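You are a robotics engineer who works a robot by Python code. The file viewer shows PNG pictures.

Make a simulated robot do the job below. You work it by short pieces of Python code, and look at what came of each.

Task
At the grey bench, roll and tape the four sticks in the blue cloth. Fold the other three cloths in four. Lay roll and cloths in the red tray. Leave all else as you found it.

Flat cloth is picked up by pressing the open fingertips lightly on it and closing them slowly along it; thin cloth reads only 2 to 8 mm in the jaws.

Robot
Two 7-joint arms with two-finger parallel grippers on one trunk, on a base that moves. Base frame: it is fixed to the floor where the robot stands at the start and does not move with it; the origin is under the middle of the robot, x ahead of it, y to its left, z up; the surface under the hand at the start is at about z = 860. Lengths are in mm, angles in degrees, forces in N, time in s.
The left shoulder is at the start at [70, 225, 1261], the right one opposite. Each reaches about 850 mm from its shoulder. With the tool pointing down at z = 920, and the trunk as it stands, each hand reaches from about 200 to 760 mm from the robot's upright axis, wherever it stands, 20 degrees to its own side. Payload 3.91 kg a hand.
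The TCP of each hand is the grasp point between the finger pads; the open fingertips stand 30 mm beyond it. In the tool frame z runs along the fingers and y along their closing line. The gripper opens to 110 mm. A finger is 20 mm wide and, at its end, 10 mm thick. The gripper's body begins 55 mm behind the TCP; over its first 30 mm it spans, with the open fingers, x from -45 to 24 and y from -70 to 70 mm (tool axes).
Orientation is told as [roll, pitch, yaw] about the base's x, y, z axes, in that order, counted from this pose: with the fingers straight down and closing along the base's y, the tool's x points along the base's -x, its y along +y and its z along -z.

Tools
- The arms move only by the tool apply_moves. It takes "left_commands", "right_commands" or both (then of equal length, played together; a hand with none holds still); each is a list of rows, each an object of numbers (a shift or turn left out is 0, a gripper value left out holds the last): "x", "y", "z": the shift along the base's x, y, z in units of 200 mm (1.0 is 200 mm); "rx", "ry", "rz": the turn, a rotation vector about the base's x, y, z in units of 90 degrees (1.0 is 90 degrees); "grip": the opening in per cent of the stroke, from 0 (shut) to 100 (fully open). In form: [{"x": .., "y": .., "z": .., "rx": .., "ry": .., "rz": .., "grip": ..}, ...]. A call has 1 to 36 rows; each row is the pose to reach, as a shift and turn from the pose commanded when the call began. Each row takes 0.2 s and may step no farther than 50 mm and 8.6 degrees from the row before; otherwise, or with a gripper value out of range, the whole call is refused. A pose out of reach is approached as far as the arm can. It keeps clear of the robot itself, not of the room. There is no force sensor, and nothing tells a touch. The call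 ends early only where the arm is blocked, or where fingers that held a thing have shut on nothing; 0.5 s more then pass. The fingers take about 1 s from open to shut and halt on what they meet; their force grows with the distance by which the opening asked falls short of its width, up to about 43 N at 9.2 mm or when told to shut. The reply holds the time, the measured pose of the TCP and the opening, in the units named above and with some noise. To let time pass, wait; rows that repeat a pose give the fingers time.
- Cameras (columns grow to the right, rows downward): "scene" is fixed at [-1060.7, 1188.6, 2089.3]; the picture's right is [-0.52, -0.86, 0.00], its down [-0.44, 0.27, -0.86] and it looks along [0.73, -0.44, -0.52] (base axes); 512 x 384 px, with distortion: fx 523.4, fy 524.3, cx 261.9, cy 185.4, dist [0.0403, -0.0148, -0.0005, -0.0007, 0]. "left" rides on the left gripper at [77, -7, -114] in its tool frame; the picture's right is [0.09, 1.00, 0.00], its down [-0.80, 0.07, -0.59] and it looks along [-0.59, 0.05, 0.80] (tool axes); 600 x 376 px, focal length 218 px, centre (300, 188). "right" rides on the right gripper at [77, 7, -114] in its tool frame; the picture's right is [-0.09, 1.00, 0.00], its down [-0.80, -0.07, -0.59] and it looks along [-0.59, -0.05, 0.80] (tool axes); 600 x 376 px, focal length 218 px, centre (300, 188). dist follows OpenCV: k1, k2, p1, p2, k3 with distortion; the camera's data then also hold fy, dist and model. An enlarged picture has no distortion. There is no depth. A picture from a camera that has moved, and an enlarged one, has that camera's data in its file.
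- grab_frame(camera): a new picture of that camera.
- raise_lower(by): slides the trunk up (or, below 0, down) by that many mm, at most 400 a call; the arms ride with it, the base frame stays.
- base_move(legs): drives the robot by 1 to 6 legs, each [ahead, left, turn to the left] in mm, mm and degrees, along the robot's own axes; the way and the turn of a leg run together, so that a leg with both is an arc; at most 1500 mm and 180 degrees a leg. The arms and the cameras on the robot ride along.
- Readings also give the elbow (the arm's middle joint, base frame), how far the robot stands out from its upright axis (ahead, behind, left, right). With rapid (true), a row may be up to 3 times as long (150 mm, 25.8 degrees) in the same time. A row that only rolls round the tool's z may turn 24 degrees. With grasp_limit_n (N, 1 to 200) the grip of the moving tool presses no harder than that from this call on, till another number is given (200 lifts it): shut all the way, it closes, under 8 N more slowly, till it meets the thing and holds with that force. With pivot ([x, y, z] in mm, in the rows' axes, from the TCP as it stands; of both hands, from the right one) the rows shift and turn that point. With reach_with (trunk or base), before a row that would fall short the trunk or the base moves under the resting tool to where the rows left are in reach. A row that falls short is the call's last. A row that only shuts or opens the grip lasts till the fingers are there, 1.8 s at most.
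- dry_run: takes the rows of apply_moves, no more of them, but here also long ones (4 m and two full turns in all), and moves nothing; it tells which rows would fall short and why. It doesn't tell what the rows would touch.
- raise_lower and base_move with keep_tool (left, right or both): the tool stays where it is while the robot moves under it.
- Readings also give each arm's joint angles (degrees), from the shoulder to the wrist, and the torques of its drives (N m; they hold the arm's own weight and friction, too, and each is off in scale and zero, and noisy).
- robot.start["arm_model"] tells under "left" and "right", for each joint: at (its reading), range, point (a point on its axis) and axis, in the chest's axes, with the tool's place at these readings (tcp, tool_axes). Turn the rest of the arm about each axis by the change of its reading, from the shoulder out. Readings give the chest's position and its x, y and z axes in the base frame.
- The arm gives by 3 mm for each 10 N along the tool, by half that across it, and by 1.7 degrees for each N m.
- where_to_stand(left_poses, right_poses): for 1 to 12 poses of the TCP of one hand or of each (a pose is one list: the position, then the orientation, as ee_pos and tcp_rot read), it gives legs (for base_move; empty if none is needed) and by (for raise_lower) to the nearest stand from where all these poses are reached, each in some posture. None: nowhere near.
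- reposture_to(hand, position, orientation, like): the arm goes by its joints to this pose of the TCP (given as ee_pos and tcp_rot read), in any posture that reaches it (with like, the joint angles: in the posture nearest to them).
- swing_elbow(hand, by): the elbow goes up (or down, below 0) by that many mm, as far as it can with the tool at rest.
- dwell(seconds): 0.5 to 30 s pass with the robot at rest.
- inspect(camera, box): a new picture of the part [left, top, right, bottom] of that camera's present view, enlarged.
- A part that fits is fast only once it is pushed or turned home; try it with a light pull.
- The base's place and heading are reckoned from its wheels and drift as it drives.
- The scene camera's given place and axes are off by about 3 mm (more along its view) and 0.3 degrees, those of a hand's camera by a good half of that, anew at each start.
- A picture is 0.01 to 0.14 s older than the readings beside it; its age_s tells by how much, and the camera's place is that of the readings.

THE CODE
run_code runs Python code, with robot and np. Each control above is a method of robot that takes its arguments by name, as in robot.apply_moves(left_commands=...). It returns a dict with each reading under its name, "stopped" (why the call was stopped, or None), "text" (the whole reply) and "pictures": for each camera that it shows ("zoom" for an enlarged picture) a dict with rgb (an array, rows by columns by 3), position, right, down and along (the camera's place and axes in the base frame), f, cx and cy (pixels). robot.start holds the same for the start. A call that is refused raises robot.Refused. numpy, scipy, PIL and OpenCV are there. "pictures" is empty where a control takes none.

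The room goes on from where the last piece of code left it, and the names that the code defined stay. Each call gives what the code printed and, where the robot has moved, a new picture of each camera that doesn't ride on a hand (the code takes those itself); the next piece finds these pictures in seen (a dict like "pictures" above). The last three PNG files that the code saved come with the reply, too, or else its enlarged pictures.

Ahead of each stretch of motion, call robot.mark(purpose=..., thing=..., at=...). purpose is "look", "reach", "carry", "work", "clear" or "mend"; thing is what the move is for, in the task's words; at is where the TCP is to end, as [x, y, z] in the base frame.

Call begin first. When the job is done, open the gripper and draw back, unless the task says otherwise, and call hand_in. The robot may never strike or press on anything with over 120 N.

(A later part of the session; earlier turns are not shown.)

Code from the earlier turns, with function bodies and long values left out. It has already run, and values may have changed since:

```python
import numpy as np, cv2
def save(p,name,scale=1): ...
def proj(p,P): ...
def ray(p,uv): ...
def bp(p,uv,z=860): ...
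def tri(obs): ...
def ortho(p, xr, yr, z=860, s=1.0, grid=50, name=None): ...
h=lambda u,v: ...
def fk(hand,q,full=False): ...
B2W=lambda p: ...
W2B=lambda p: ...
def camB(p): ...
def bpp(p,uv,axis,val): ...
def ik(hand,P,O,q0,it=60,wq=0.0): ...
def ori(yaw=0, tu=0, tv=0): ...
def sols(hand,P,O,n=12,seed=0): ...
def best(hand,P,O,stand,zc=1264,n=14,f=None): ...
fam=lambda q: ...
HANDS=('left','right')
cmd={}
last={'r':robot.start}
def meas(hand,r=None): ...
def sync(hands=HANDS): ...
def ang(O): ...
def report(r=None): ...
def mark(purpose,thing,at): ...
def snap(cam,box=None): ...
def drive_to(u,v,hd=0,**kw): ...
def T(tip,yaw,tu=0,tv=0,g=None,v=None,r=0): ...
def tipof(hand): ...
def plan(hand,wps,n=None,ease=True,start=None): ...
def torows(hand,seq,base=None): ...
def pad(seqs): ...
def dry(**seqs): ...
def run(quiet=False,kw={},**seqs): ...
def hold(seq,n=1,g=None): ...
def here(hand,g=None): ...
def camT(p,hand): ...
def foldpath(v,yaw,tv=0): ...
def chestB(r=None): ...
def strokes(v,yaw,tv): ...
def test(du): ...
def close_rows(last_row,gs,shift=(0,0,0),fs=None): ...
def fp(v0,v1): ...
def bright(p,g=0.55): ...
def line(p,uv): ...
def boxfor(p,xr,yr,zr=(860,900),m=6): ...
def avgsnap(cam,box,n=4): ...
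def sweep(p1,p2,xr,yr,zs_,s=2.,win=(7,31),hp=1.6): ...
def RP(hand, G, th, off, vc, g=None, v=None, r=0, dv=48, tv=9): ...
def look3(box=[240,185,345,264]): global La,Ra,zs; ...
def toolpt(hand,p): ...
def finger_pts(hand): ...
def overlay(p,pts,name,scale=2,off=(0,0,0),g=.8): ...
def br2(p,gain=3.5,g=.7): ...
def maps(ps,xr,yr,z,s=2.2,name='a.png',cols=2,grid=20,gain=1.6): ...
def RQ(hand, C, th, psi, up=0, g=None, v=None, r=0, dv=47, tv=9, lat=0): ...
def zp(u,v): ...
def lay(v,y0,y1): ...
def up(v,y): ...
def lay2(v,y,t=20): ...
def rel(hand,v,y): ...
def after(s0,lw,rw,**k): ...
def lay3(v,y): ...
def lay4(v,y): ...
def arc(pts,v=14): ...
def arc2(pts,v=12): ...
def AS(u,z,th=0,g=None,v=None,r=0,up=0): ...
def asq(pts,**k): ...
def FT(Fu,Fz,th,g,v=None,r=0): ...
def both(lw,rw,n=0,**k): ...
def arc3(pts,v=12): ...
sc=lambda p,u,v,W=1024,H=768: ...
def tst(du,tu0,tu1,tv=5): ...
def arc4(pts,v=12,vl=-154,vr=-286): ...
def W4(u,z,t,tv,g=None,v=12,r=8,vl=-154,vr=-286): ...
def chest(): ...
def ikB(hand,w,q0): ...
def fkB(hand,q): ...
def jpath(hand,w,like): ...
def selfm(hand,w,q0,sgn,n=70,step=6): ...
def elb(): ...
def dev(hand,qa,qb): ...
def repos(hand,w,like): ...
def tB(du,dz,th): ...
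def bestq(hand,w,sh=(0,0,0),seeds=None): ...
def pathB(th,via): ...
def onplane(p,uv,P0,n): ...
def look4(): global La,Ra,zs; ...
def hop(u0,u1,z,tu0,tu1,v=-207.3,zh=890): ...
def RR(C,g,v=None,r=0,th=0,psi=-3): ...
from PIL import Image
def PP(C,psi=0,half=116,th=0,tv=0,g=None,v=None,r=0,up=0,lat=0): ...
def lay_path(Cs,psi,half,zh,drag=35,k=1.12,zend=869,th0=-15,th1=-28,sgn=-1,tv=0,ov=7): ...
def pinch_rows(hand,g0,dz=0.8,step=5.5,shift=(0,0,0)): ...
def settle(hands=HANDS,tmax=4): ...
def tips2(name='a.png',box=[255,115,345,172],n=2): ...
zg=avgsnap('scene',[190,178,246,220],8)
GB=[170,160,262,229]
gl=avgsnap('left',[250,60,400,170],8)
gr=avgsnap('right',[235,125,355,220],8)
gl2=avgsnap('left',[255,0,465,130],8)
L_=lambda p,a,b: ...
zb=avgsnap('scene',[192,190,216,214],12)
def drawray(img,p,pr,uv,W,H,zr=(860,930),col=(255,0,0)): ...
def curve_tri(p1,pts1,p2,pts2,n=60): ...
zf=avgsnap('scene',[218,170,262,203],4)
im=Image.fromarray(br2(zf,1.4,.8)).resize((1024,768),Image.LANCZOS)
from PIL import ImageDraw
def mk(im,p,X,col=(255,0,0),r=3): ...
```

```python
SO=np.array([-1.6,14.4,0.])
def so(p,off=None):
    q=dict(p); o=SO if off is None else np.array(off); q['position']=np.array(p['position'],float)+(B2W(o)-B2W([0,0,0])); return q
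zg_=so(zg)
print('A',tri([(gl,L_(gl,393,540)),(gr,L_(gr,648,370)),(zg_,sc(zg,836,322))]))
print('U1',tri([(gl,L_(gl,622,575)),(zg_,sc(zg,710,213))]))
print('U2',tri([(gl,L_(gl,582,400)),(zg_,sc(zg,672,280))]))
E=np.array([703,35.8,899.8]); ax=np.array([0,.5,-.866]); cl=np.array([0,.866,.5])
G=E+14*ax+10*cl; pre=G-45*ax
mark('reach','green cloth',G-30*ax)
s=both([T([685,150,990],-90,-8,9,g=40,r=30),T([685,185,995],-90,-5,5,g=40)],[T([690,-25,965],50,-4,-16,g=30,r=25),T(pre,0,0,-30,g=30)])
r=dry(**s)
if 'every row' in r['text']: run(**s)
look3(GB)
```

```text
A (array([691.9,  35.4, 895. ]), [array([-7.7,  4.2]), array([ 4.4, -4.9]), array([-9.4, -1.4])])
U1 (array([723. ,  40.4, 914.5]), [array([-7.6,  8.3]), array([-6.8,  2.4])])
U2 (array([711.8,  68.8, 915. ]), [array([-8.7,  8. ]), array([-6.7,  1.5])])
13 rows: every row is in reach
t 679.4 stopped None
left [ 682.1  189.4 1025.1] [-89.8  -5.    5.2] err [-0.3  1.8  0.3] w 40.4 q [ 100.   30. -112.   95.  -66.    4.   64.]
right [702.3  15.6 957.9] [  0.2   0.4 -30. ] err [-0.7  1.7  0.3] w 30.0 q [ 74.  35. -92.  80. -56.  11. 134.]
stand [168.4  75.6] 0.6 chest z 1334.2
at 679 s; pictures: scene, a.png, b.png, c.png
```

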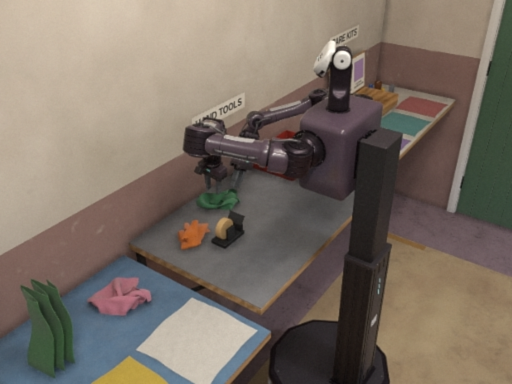

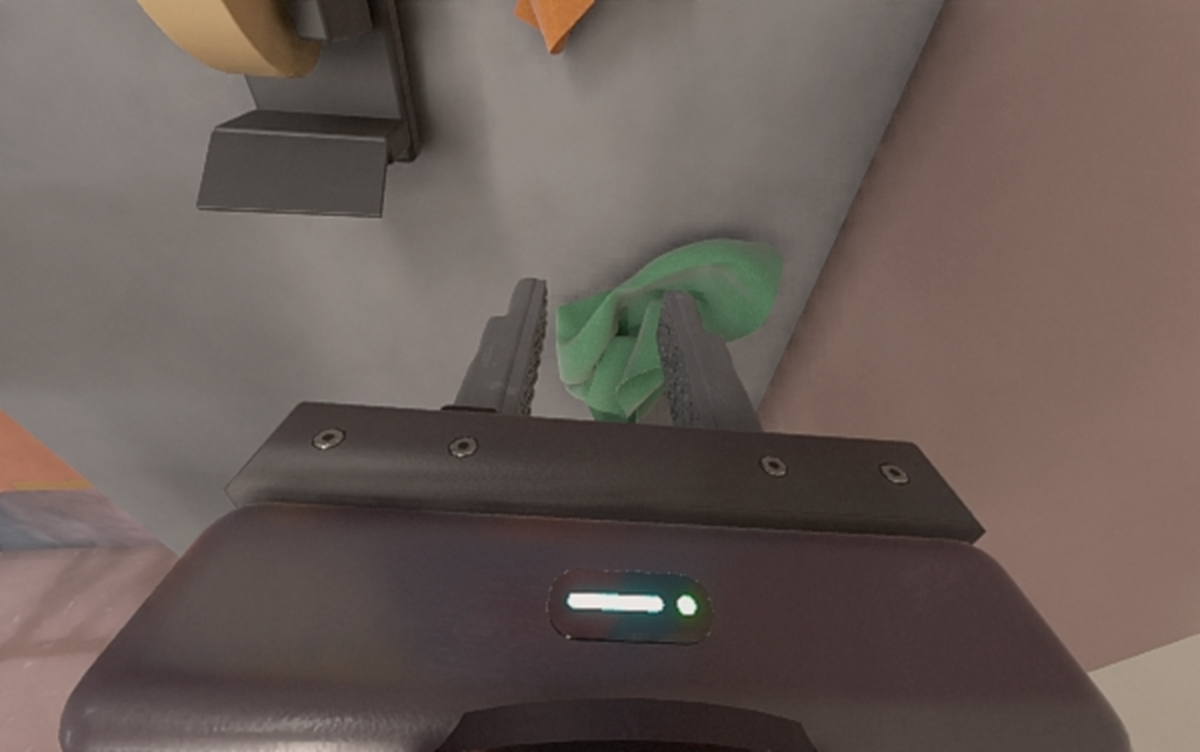

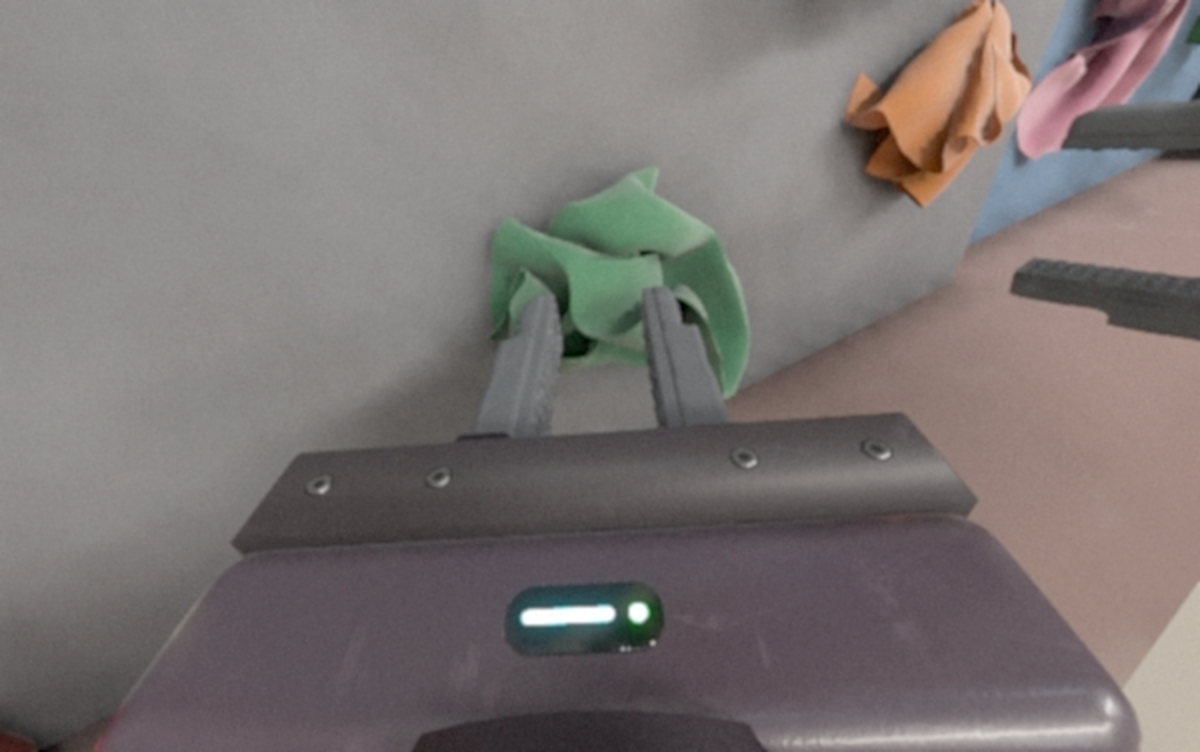

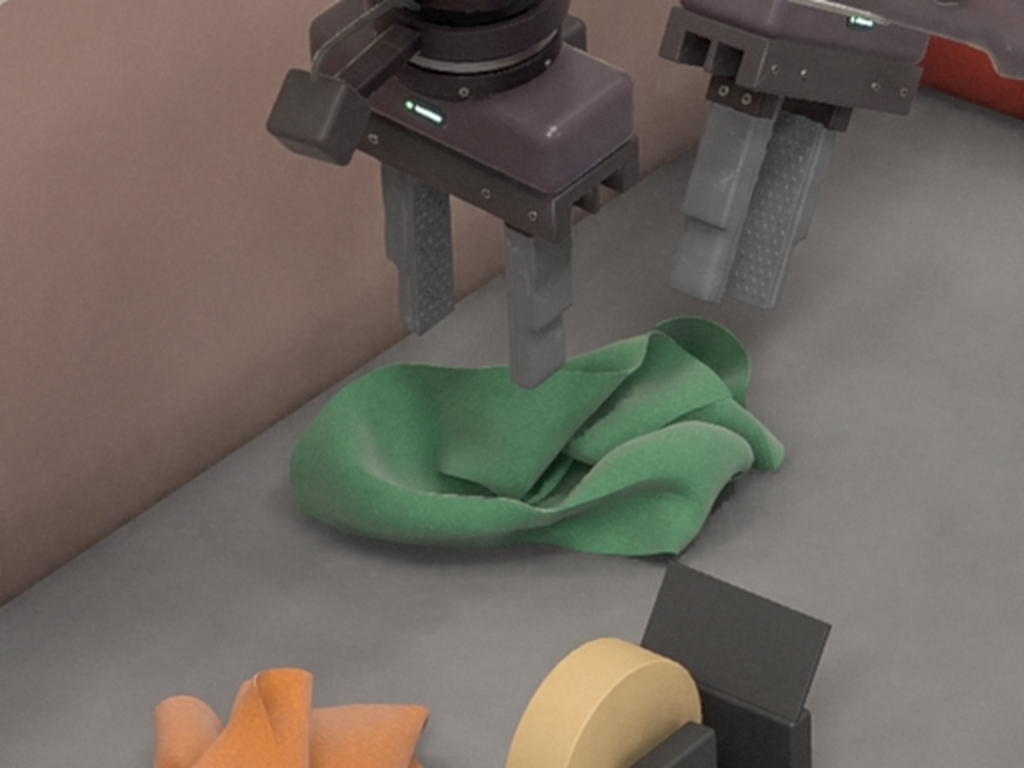

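```python
def so(p,off=None):
    q=dict(p); q['position']=np.array(p['position'],float)+(SO if off is None else np.array(off)); return q
zg_=so(zg)
print('A',tri([(gl,L_(gl,393,540)),(gr,L_(gr,648,370)),(zg_,sc(zg,836,322))]))
print('U1',tri([(gl,L_(gl,622,575)),(zg_,sc(zg,710,213))]))
print('U2',tri([(gl,L_(gl,582,400)),(zg_,sc(zg,672,280))]))
g2=avgsnap('right',[230,80,390,190],8); im=Image.fromarray(br2(g2,1.5,.7)).resize((1200,752),Image.LANCZOS); im.save('b.png')
for X in ([693.7,37.1,895.3],[700.9,36.2,899.1],[707,35.2,901],[713.3,34,902],[719.6,33,902.7]): print(mk(im,g2,X,(255,0,0)))
def fing(im,p,w,g,col=(0,0,255)):
    for sy in (-1,1):
        for dx in (-10,10):
            for dy in (0,10): mk(im,p,w['P']+w['O']@np.array([dx,sy*(g/2+dy),30]),col)
fing(im,g2,T(G,0,0,-30),30); im.save('a.png')
g3=avgsnap('left',[270,140,390,215],6); Image.fromarray(br2(g3,1.6,.7)).resize((1200,752),Image.LANCZOS).save('c.png')
```

```text
A (array([693.4,  36.8, 895.4]), [array([-2.3,  0.9]), array([-0.5, -0.4]), array([-1.7,  0.2])])
U1 (array([722.4,  46.2, 919.7]), [array([-1.6,  1.8]), array([-1.7,  0.7])])
U2 (array([712.5,  72.7, 918.4]), [array([-0.9,  0.9]), array([-1. ,  0.3])])
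(np.float64(425.6252732035872), np.float64(347.5107559739544))
(np.float64(440.2145100568971), np.float64(413.0707395915995))
(np.float64(446.0015983712161), np.float64(464.97725526225986))
(np.float64(447.27355583454533), np.float64(515.1857174506223))
(np.float64(448.8161723500425), np.float64(562.7037994500879))
at 679 s; pictures: b.png, a.png, c.png
```

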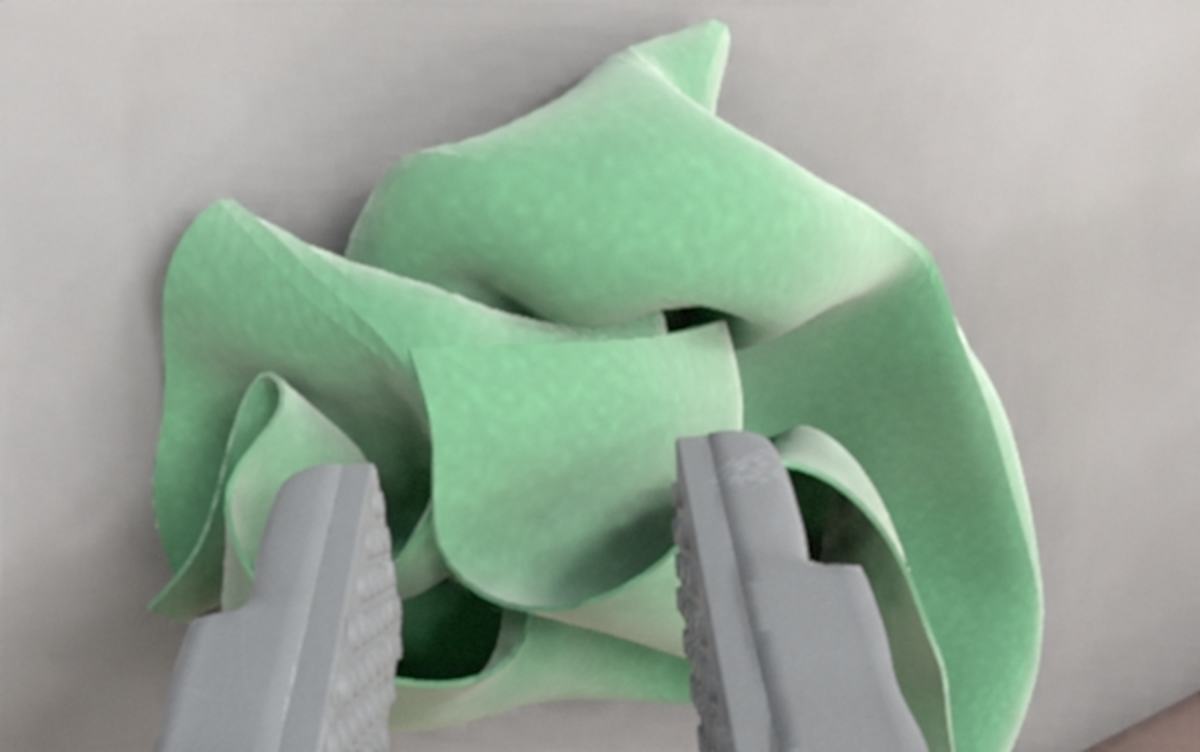

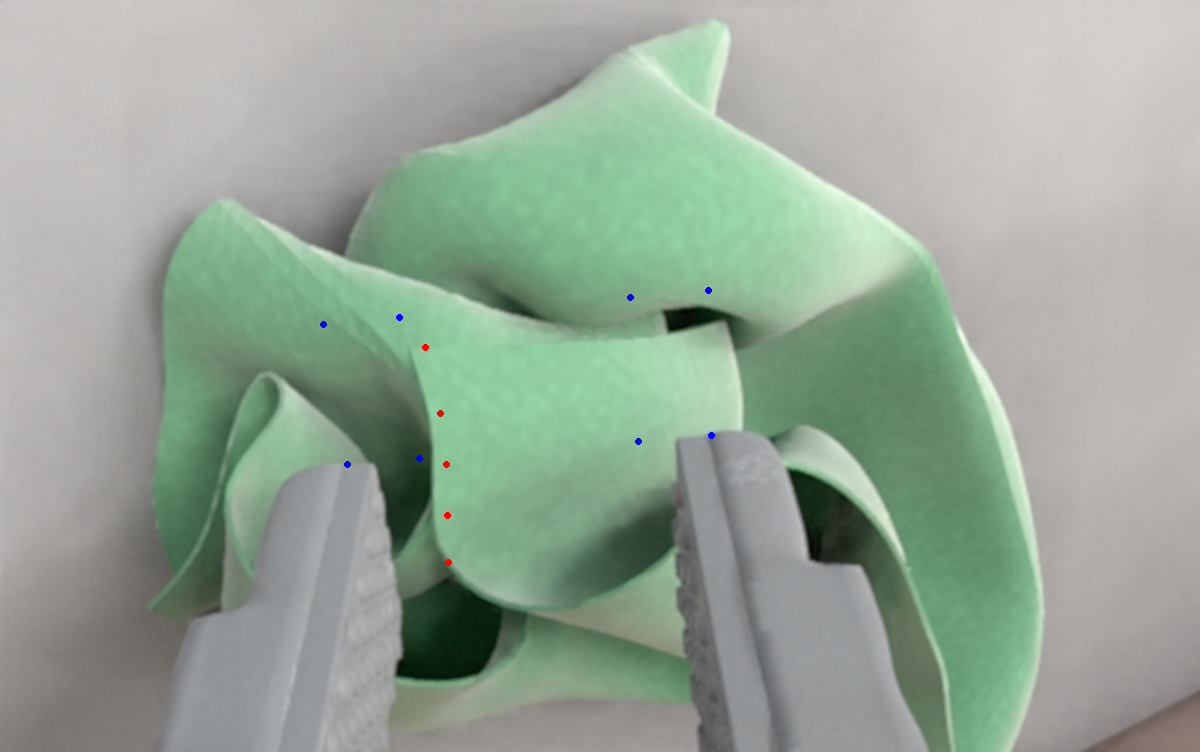

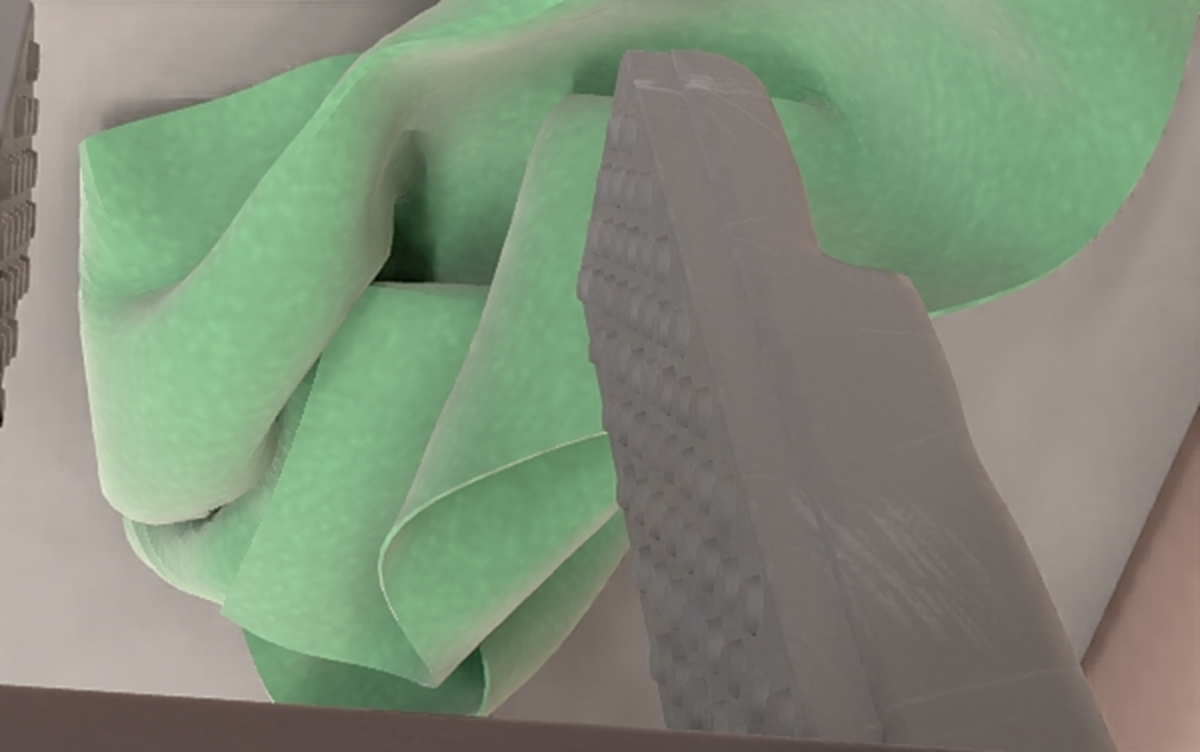

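```python
E=np.array([707,35.0,901]); G=E+13*ax+3*cl
mark('reach','green cloth',G-30*ax)
s=plan('right',[T(G-22*ax,0,0,-30,g=21,r=6,v=14),T(G,0,0,-30,g=21,v=9)])
run(right=s,quiet=True)
g2=avgsnap('right',[240,110,360,185],3); Image.fromarray(br2(g2,1.5,.7)).resize((1200,752),Image.LANCZOS).save('a.png')
try: run(right=here('right',0),kw=dict(grasp_limit_n=20))
except RuntimeError: pass
settle(('right',))
g2=avgsnap('right',[240,110,360,185],3); Image.fromarray(br2(g2,1.5,.7)).resize((1200,752),Image.LANCZOS).save('b.png')
zs=avgsnap('scene',[205,175,253,211],3); Image.fromarray(br2(zs,1.5,.7)).resize((1024,768),Image.LANCZOS).save('c.png')
```

```text
t 682.2 stopped None
left [ 682.1  189.2 1024.9] [-89.8  -5.    5.1] err [-0.3  1.6  0.1] w 40.4 q [ 100.   30. -112.   95.  -66.    4.   64.]
right [706.7  30.6 917.4] [  0.2   0.2 -30. ] err [-0.3  1.5  0.2] w 2.2 q [ 71.  30. -94.  74. -51.  10. 132.]
stand [168.4  75.8] 0.6 chest z 1334.8
at 682 s; pictures: scene, a.png, b.png, c.png
```

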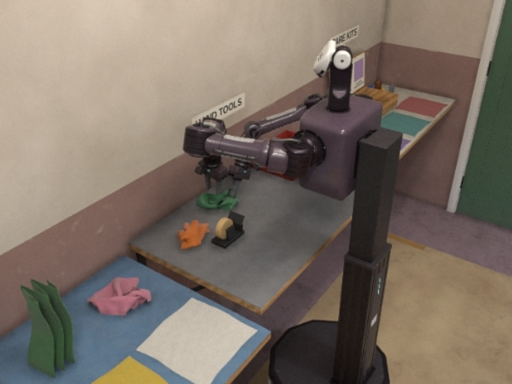

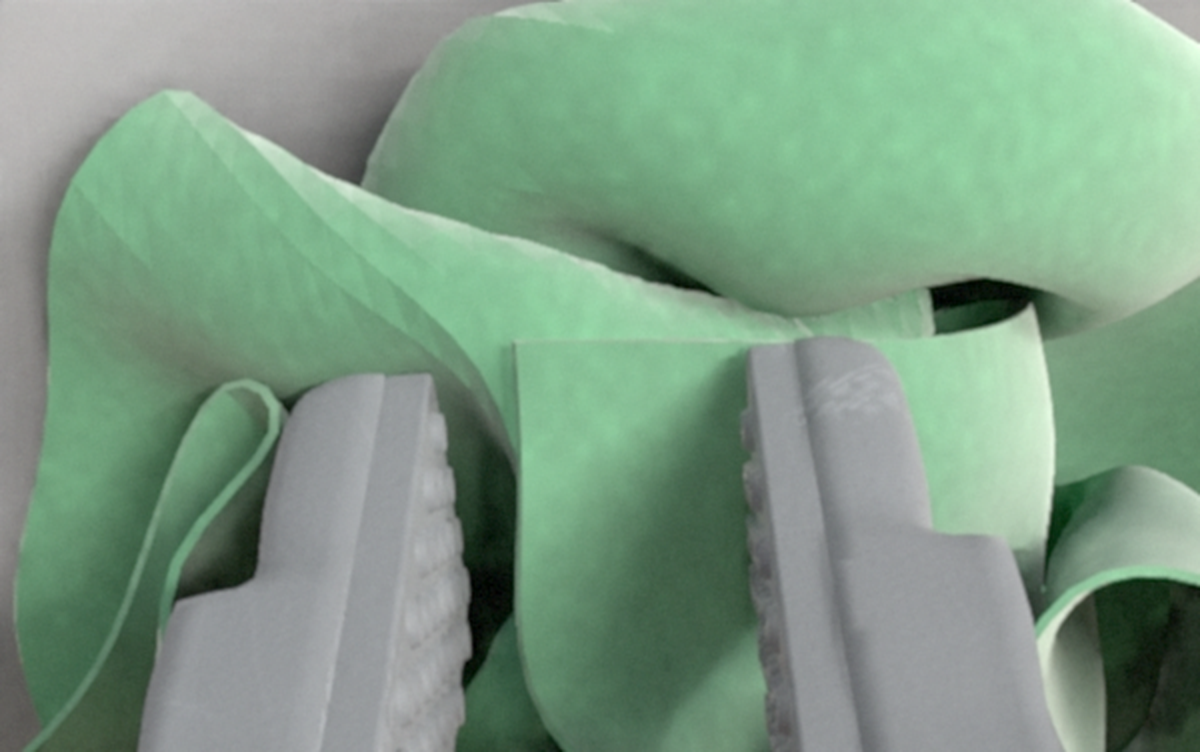

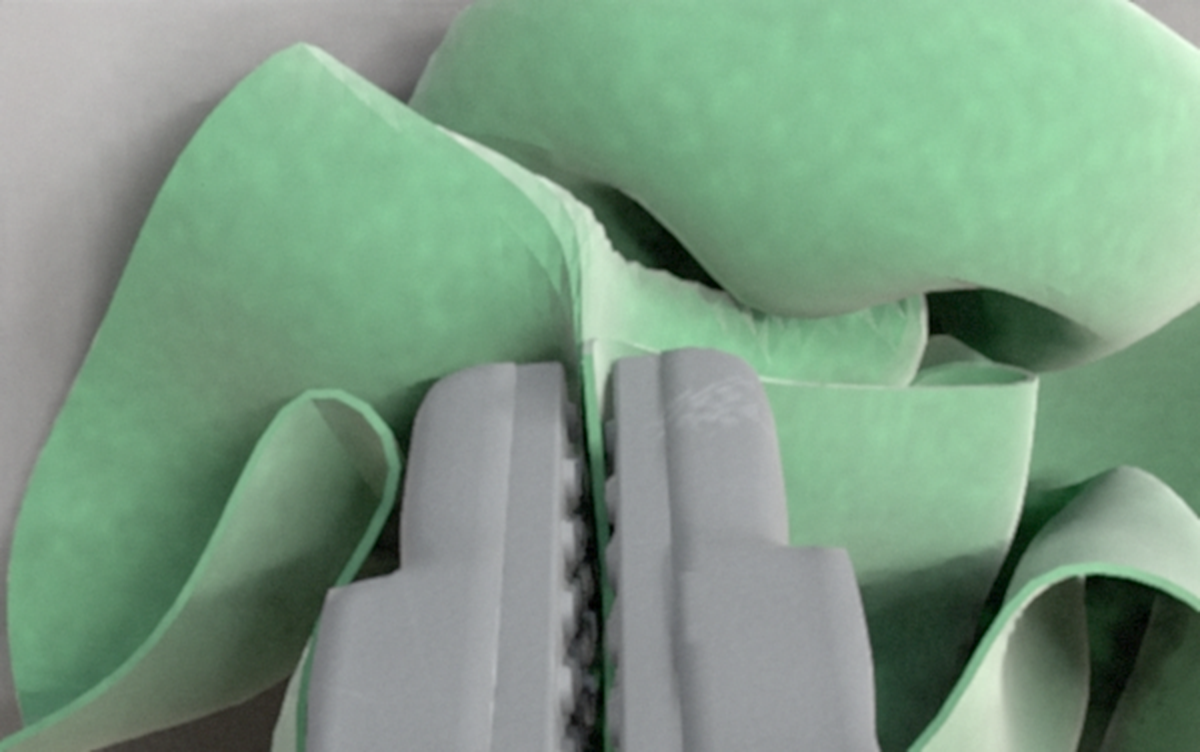

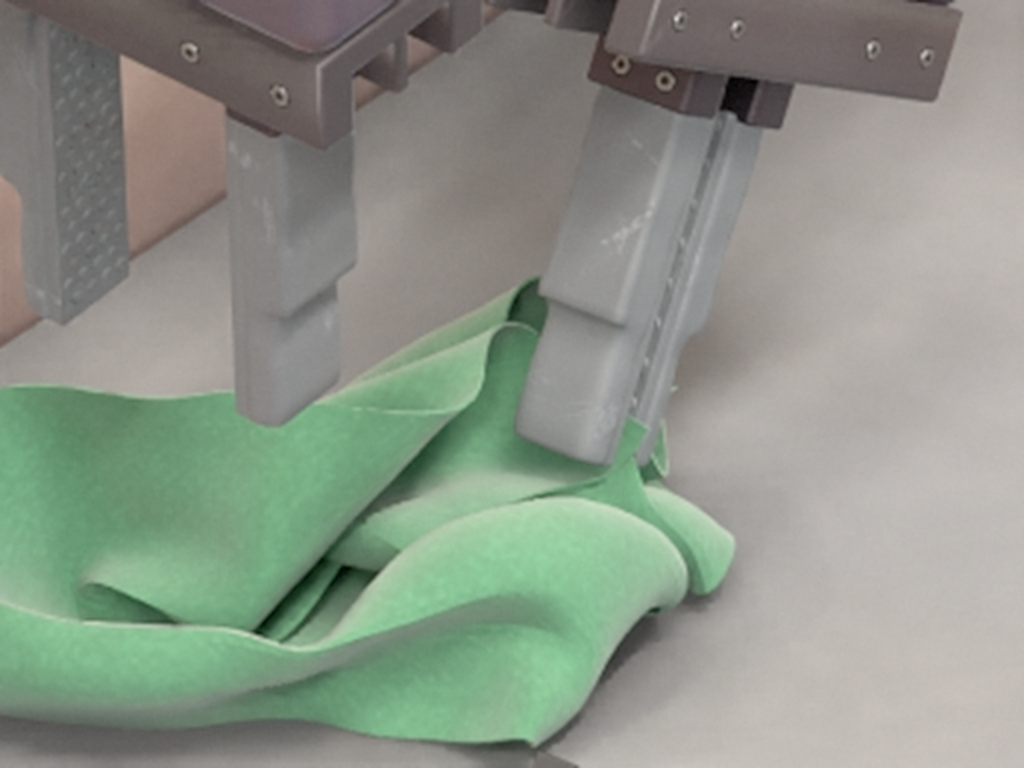

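```python
mark('carry','green cloth',[690,10,980])
s=plan('right',[T([695,25,950],8,0,-25,g=0,v=14)])
try: run(right=s)
except RuntimeError: pass
g2=avgsnap('right',[220,70,400,183],3); Image.fromarray(br2(g2,1.5,.7)).resize((1200,752),Image.LANCZOS).save('b.png')
g3=avgsnap('left',[250,115,410,215],3); Image.fromarray(br2(g3,1.6,.7)).resize((1200,752),Image.LANCZOS).save('a.png')
zs=avgsnap('scene',[195,165,259,213],3); Image.fromarray(br2(zs,1.5,.7)).resize((1024,768),Image.LANCZOS).save('c.png')
```

```text
t 684.1 stopped None
left [ 682.1  189.2 1024.8] [-89.8  -5.    5.1] err [-0.3  1.6  0. ] w 40.4 q [ 100.   30. -112.   94.  -66.    4.   64.]
right [694.6  13.8 977.6] [  8.    0.3 -25.2] err [-0.4  1.5  0.4] w 2.4 q [ 78.  35. -93.  84. -60.   8. 131.]
stand [168.4  75.8] 0.6 chest z 1334.8
at 684 s; pictures: scene, b.png, a.png, c.png
```

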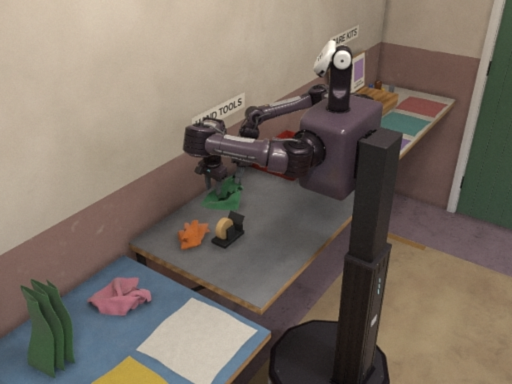

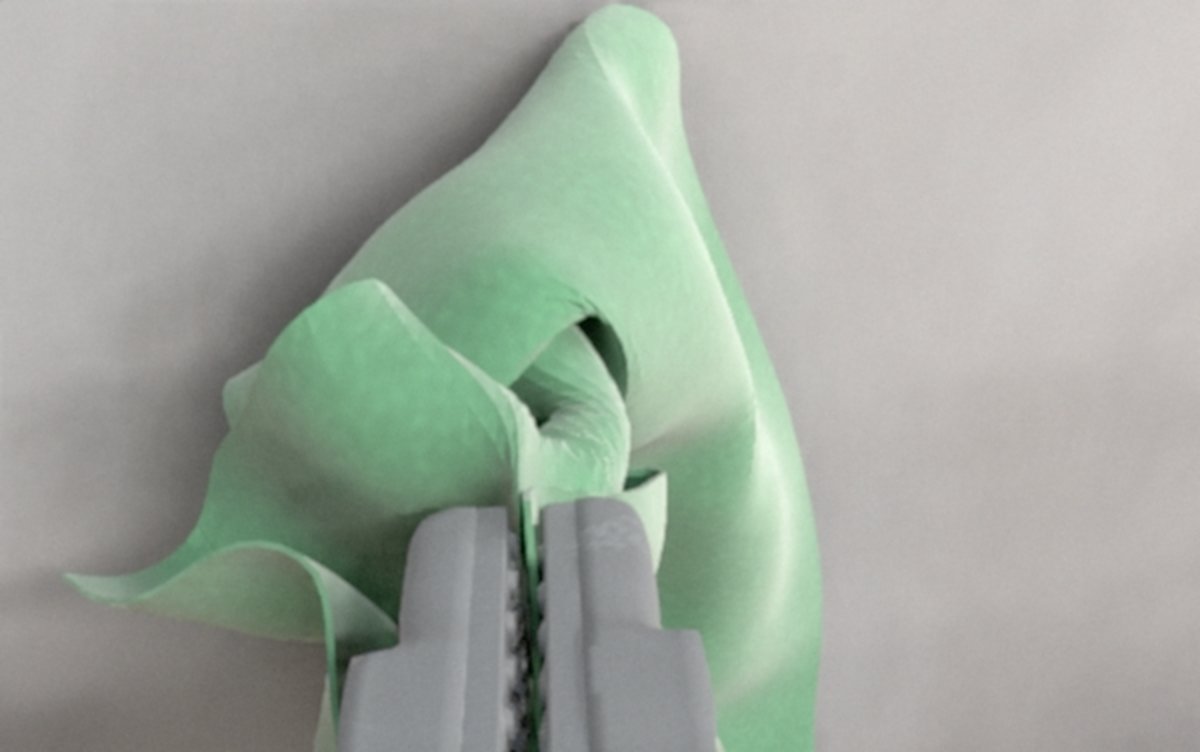

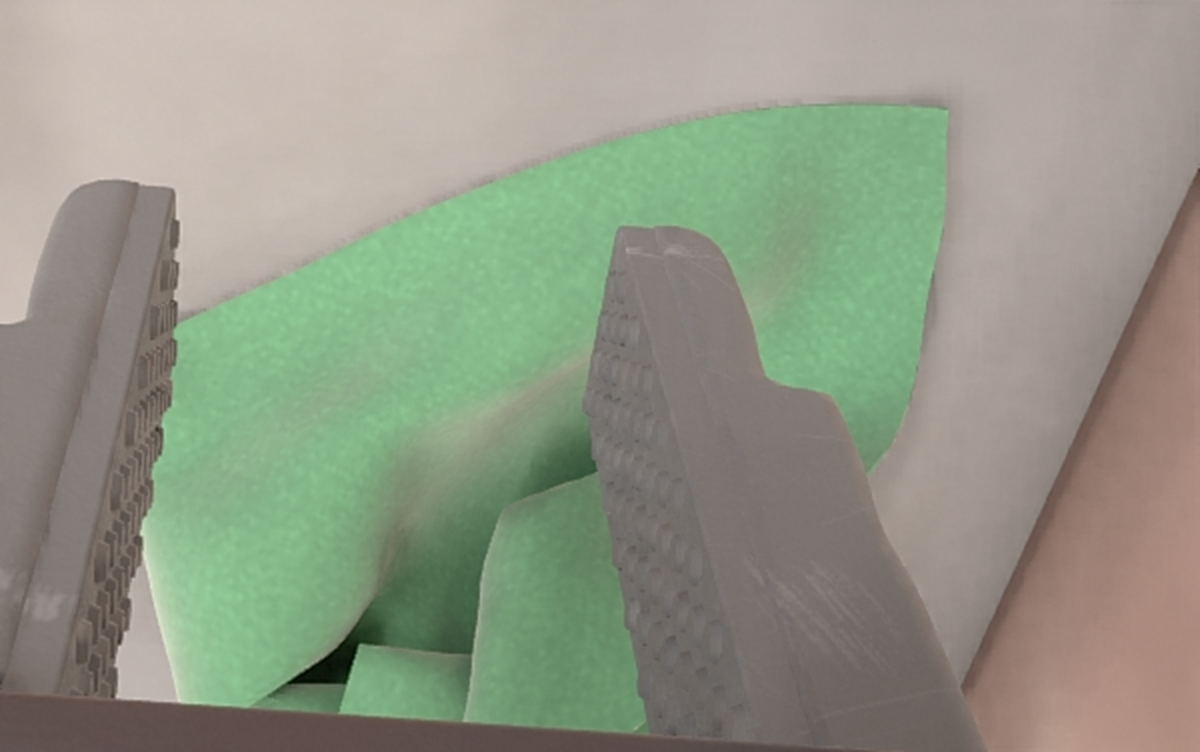

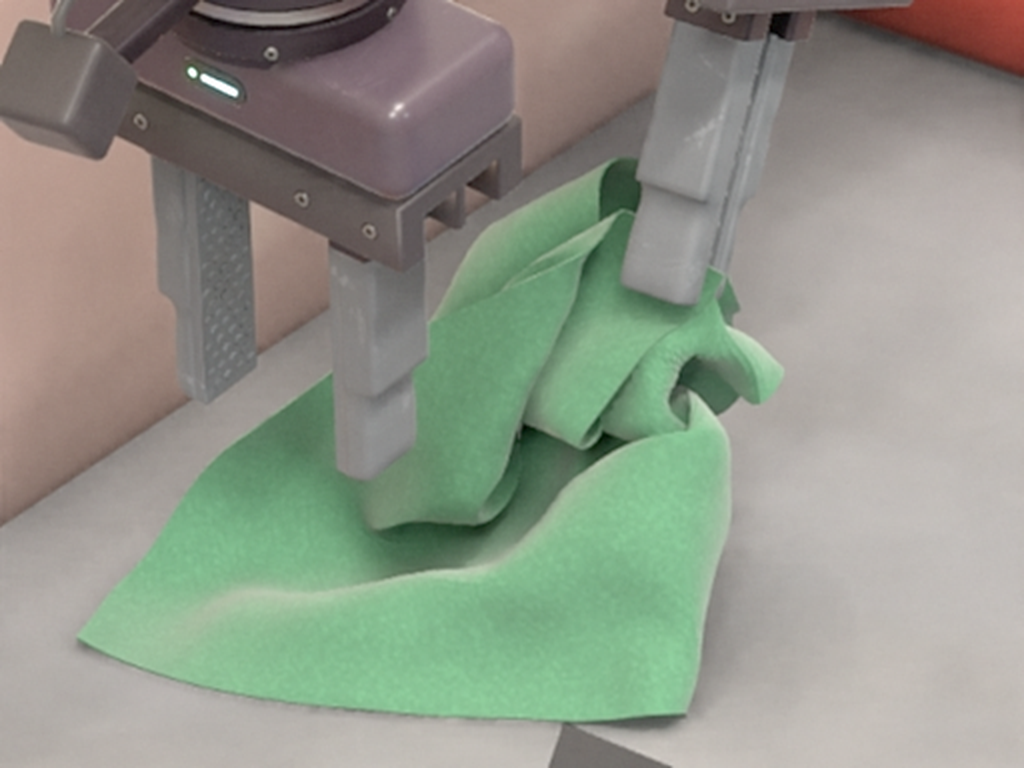

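```python
for nm,p in dict(B=(948,110),BA1=(938,260),BA2=(905,420),BC1=(820,104),BC2=(650,130),BC3=(400,215)).items(): print(nm,bp(g3,L_(g3,*p),861.2))
print(tri([(g3,L_(g3,948,110)),(so(zs),sc(zs,79,638))]))
La=snap('left')
maps([La,so(zs)],(620,860),(20,260),861.5,s=3,gain=1.5,name='a.png')
```

```text
B [805.3 145.8 861.2]
BA1 [814.  114.  861.2]
BA2 [819.9  74.2 861.2]
BC1 [780.6 145.7 861.2]
BC2 [750.  138.9 861.2]
BC3 [705.6 119.1 861.2]
(array([801.1, 148.4, 867.7]), [array([-2.5,  1.3]), array([-2. ,  0.1])])
at 684 s; pictures: a.png
```

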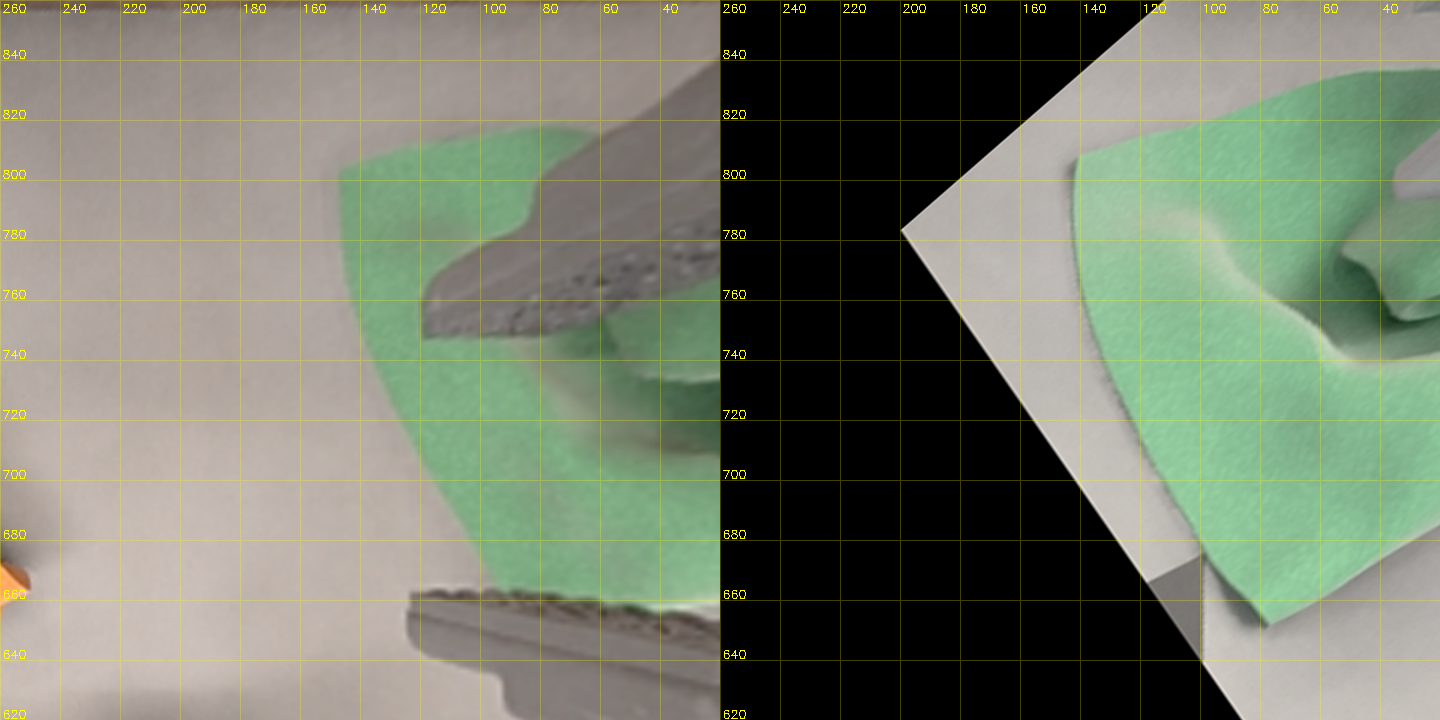

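```python
mark('reach','green cloth',[774,129,890])
yl=-90+8
s=plan('left',[T([765,138,930],yl,0,5,g=46,r=25),T([774,129,880],yl,0,4,g=46,r=5),T([774,129,859.4],yl,0,4,g=46,v=8)])
r=dry(left=s)
if 'every row' in r['text']:
    run(left=s,kw=dict(grasp_limit_n=22))
    g3=avgsnap('left',[220,90,400,203],2); Image.fromarray(br2(g3,1.6,.7)).resize((1200,752),Image.LANCZOS).save('b.png')
    P,O=cmd['left']
    try: run(left=[(P,O,32.),(P,O,17.),(P,O,0.)])
    except RuntimeError: pass
    settle(('left',))
g3=avgsnap('left',[220,90,400,203],3); Image.fromarray(br2(g3,1.6,.7)).resize((1200,752),Image.LANCZOS).save('a.png')
zs=avgsnap('scene',[185,165,259,220],3); Image.fromarray(br2(zs,1.5,.7)).resize((1024,768),Image.LANCZOS).save('c.png')
```

```text
8 rows: every row is in reach
t 686.1 stopped None
left [775.5 131.5 891.2] [-82.   -0.2   4.1] err [1.5 0.4 1.9] w 45.3 q [  79.   -5. -121.   32.  -60.   21.   53.]
right [694.3  13.  977.8] [  7.9   0.3 -25.2] err [-0.7  0.7  0.6] w 2.4 q [ 78.  35. -93.  84. -60.   8. 131.]
stand [168.4  75.8] 0.6 chest z 1334.9
t 689.8 stopped None
left [775.5 131.  891.1] [-82.   -0.2   4. ] err [ 1.5 -0.1  1.8] w 2.1 q [  79.   -5. -121.   32.  -60.   21.   53.]
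right [694.6  13.2 977.6] [  8.    0.3 -25.2] err [-0.4  0.9  0.4] w 2.4 q [ 78.  35. -93.  84. -60.   8. 131.]
stand [168.4  75.8] 0.6 chest z 1334.8
at 690 s; pictures: scene, b.png, a.png, c.png
```

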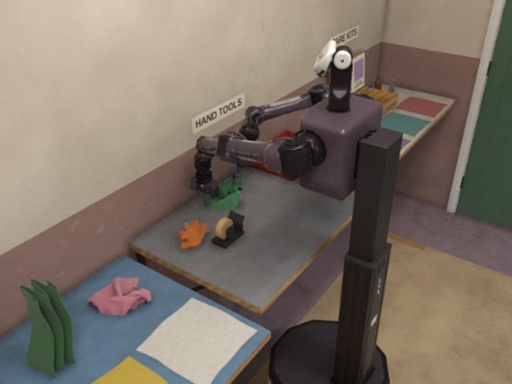

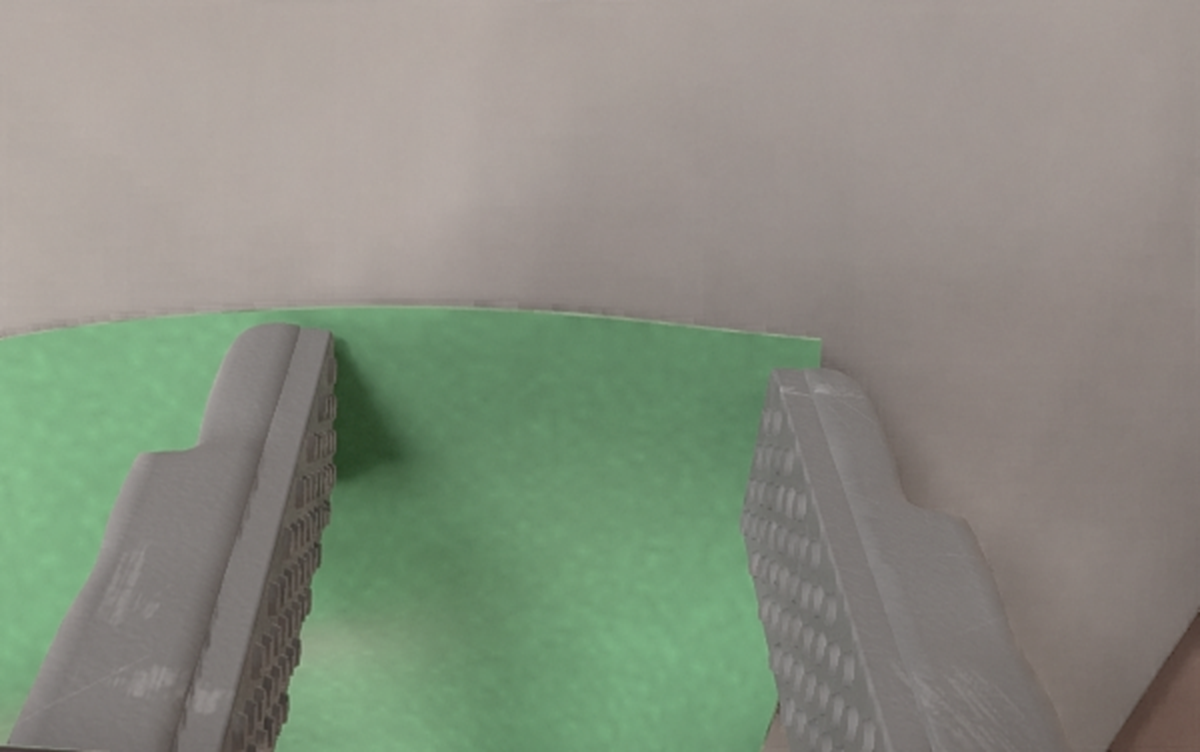

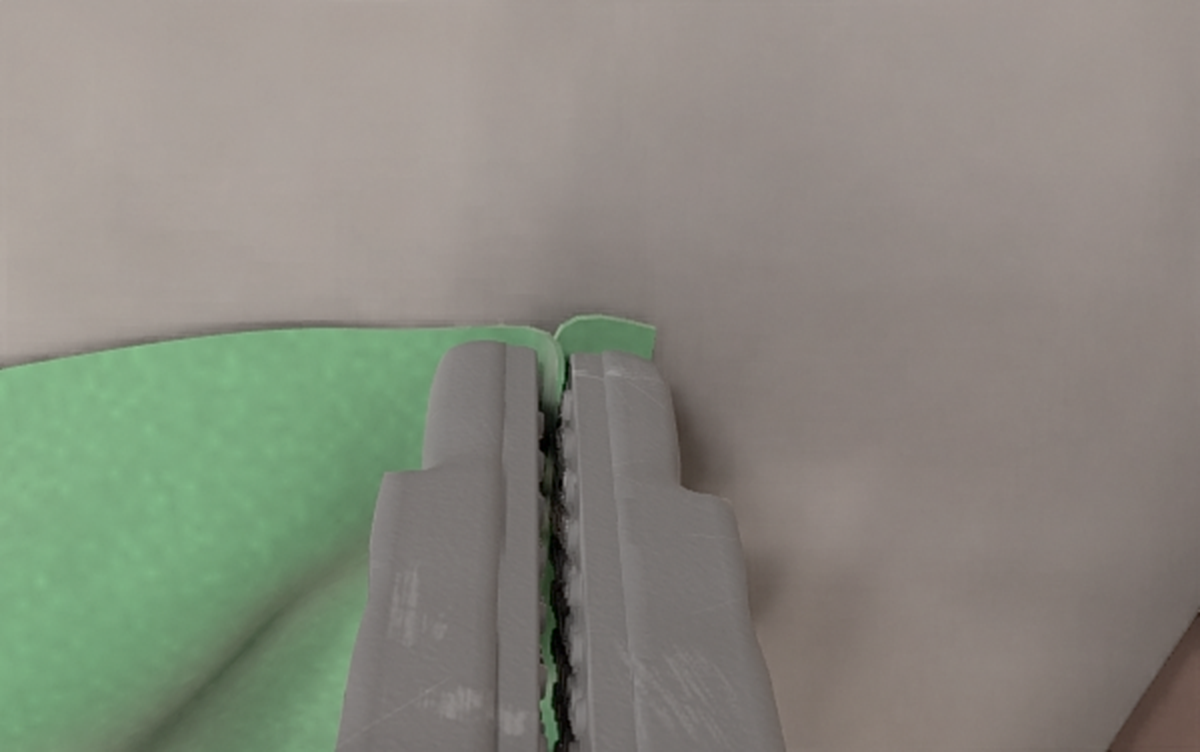

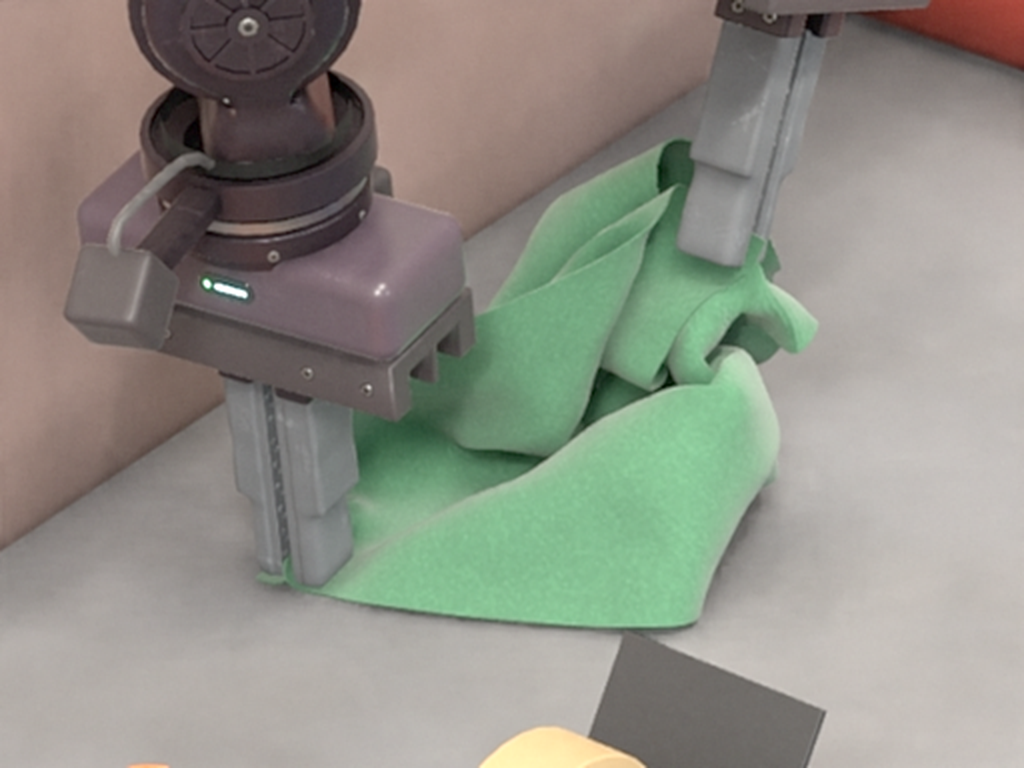

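```python
mark('work','green cloth',[630,-20,1130])
s=both([T([765,125,900],-84,0,5,g=0,v=16,r=20),T([700,95,1010],-90,0,10,v=28,r=40),T([630,68,1100],-90,0,12,v=28)],
       [T([690,10,965],20,0,-23,g=0,v=16,r=20),T([665,-50,1030],55,0,-18,v=28,r=40),T([630,-105,1100],90,0,-12,v=28)])
r=dry(**s)
if 'every row' in r['text']:
    try: run(**s)
    except RuntimeError: pass
GB2=[195,125,305,208]
look3(GB2)
```

```text
13 rows: every row is in reach
t 693.5 stopped None
left [ 629.9   74.7 1129.7] [-89.8   0.   11.9] err [-0.1  0.4  0.4] w 1.9 q [ 106.   21. -100.   98.  -72.   17.   80.]
right [ 628.6 -110.  1130. ] [ 90.    0.3 -12. ] err [-1.4  1.2  0.7] w 2.4 q [ 116.   52. -112.  110.  -73.   21.   59.]
stand [168.4  75.8] 0.6 chest z 1335.1
at 694 s; pictures: scene, a.png, b.png, c.png
```

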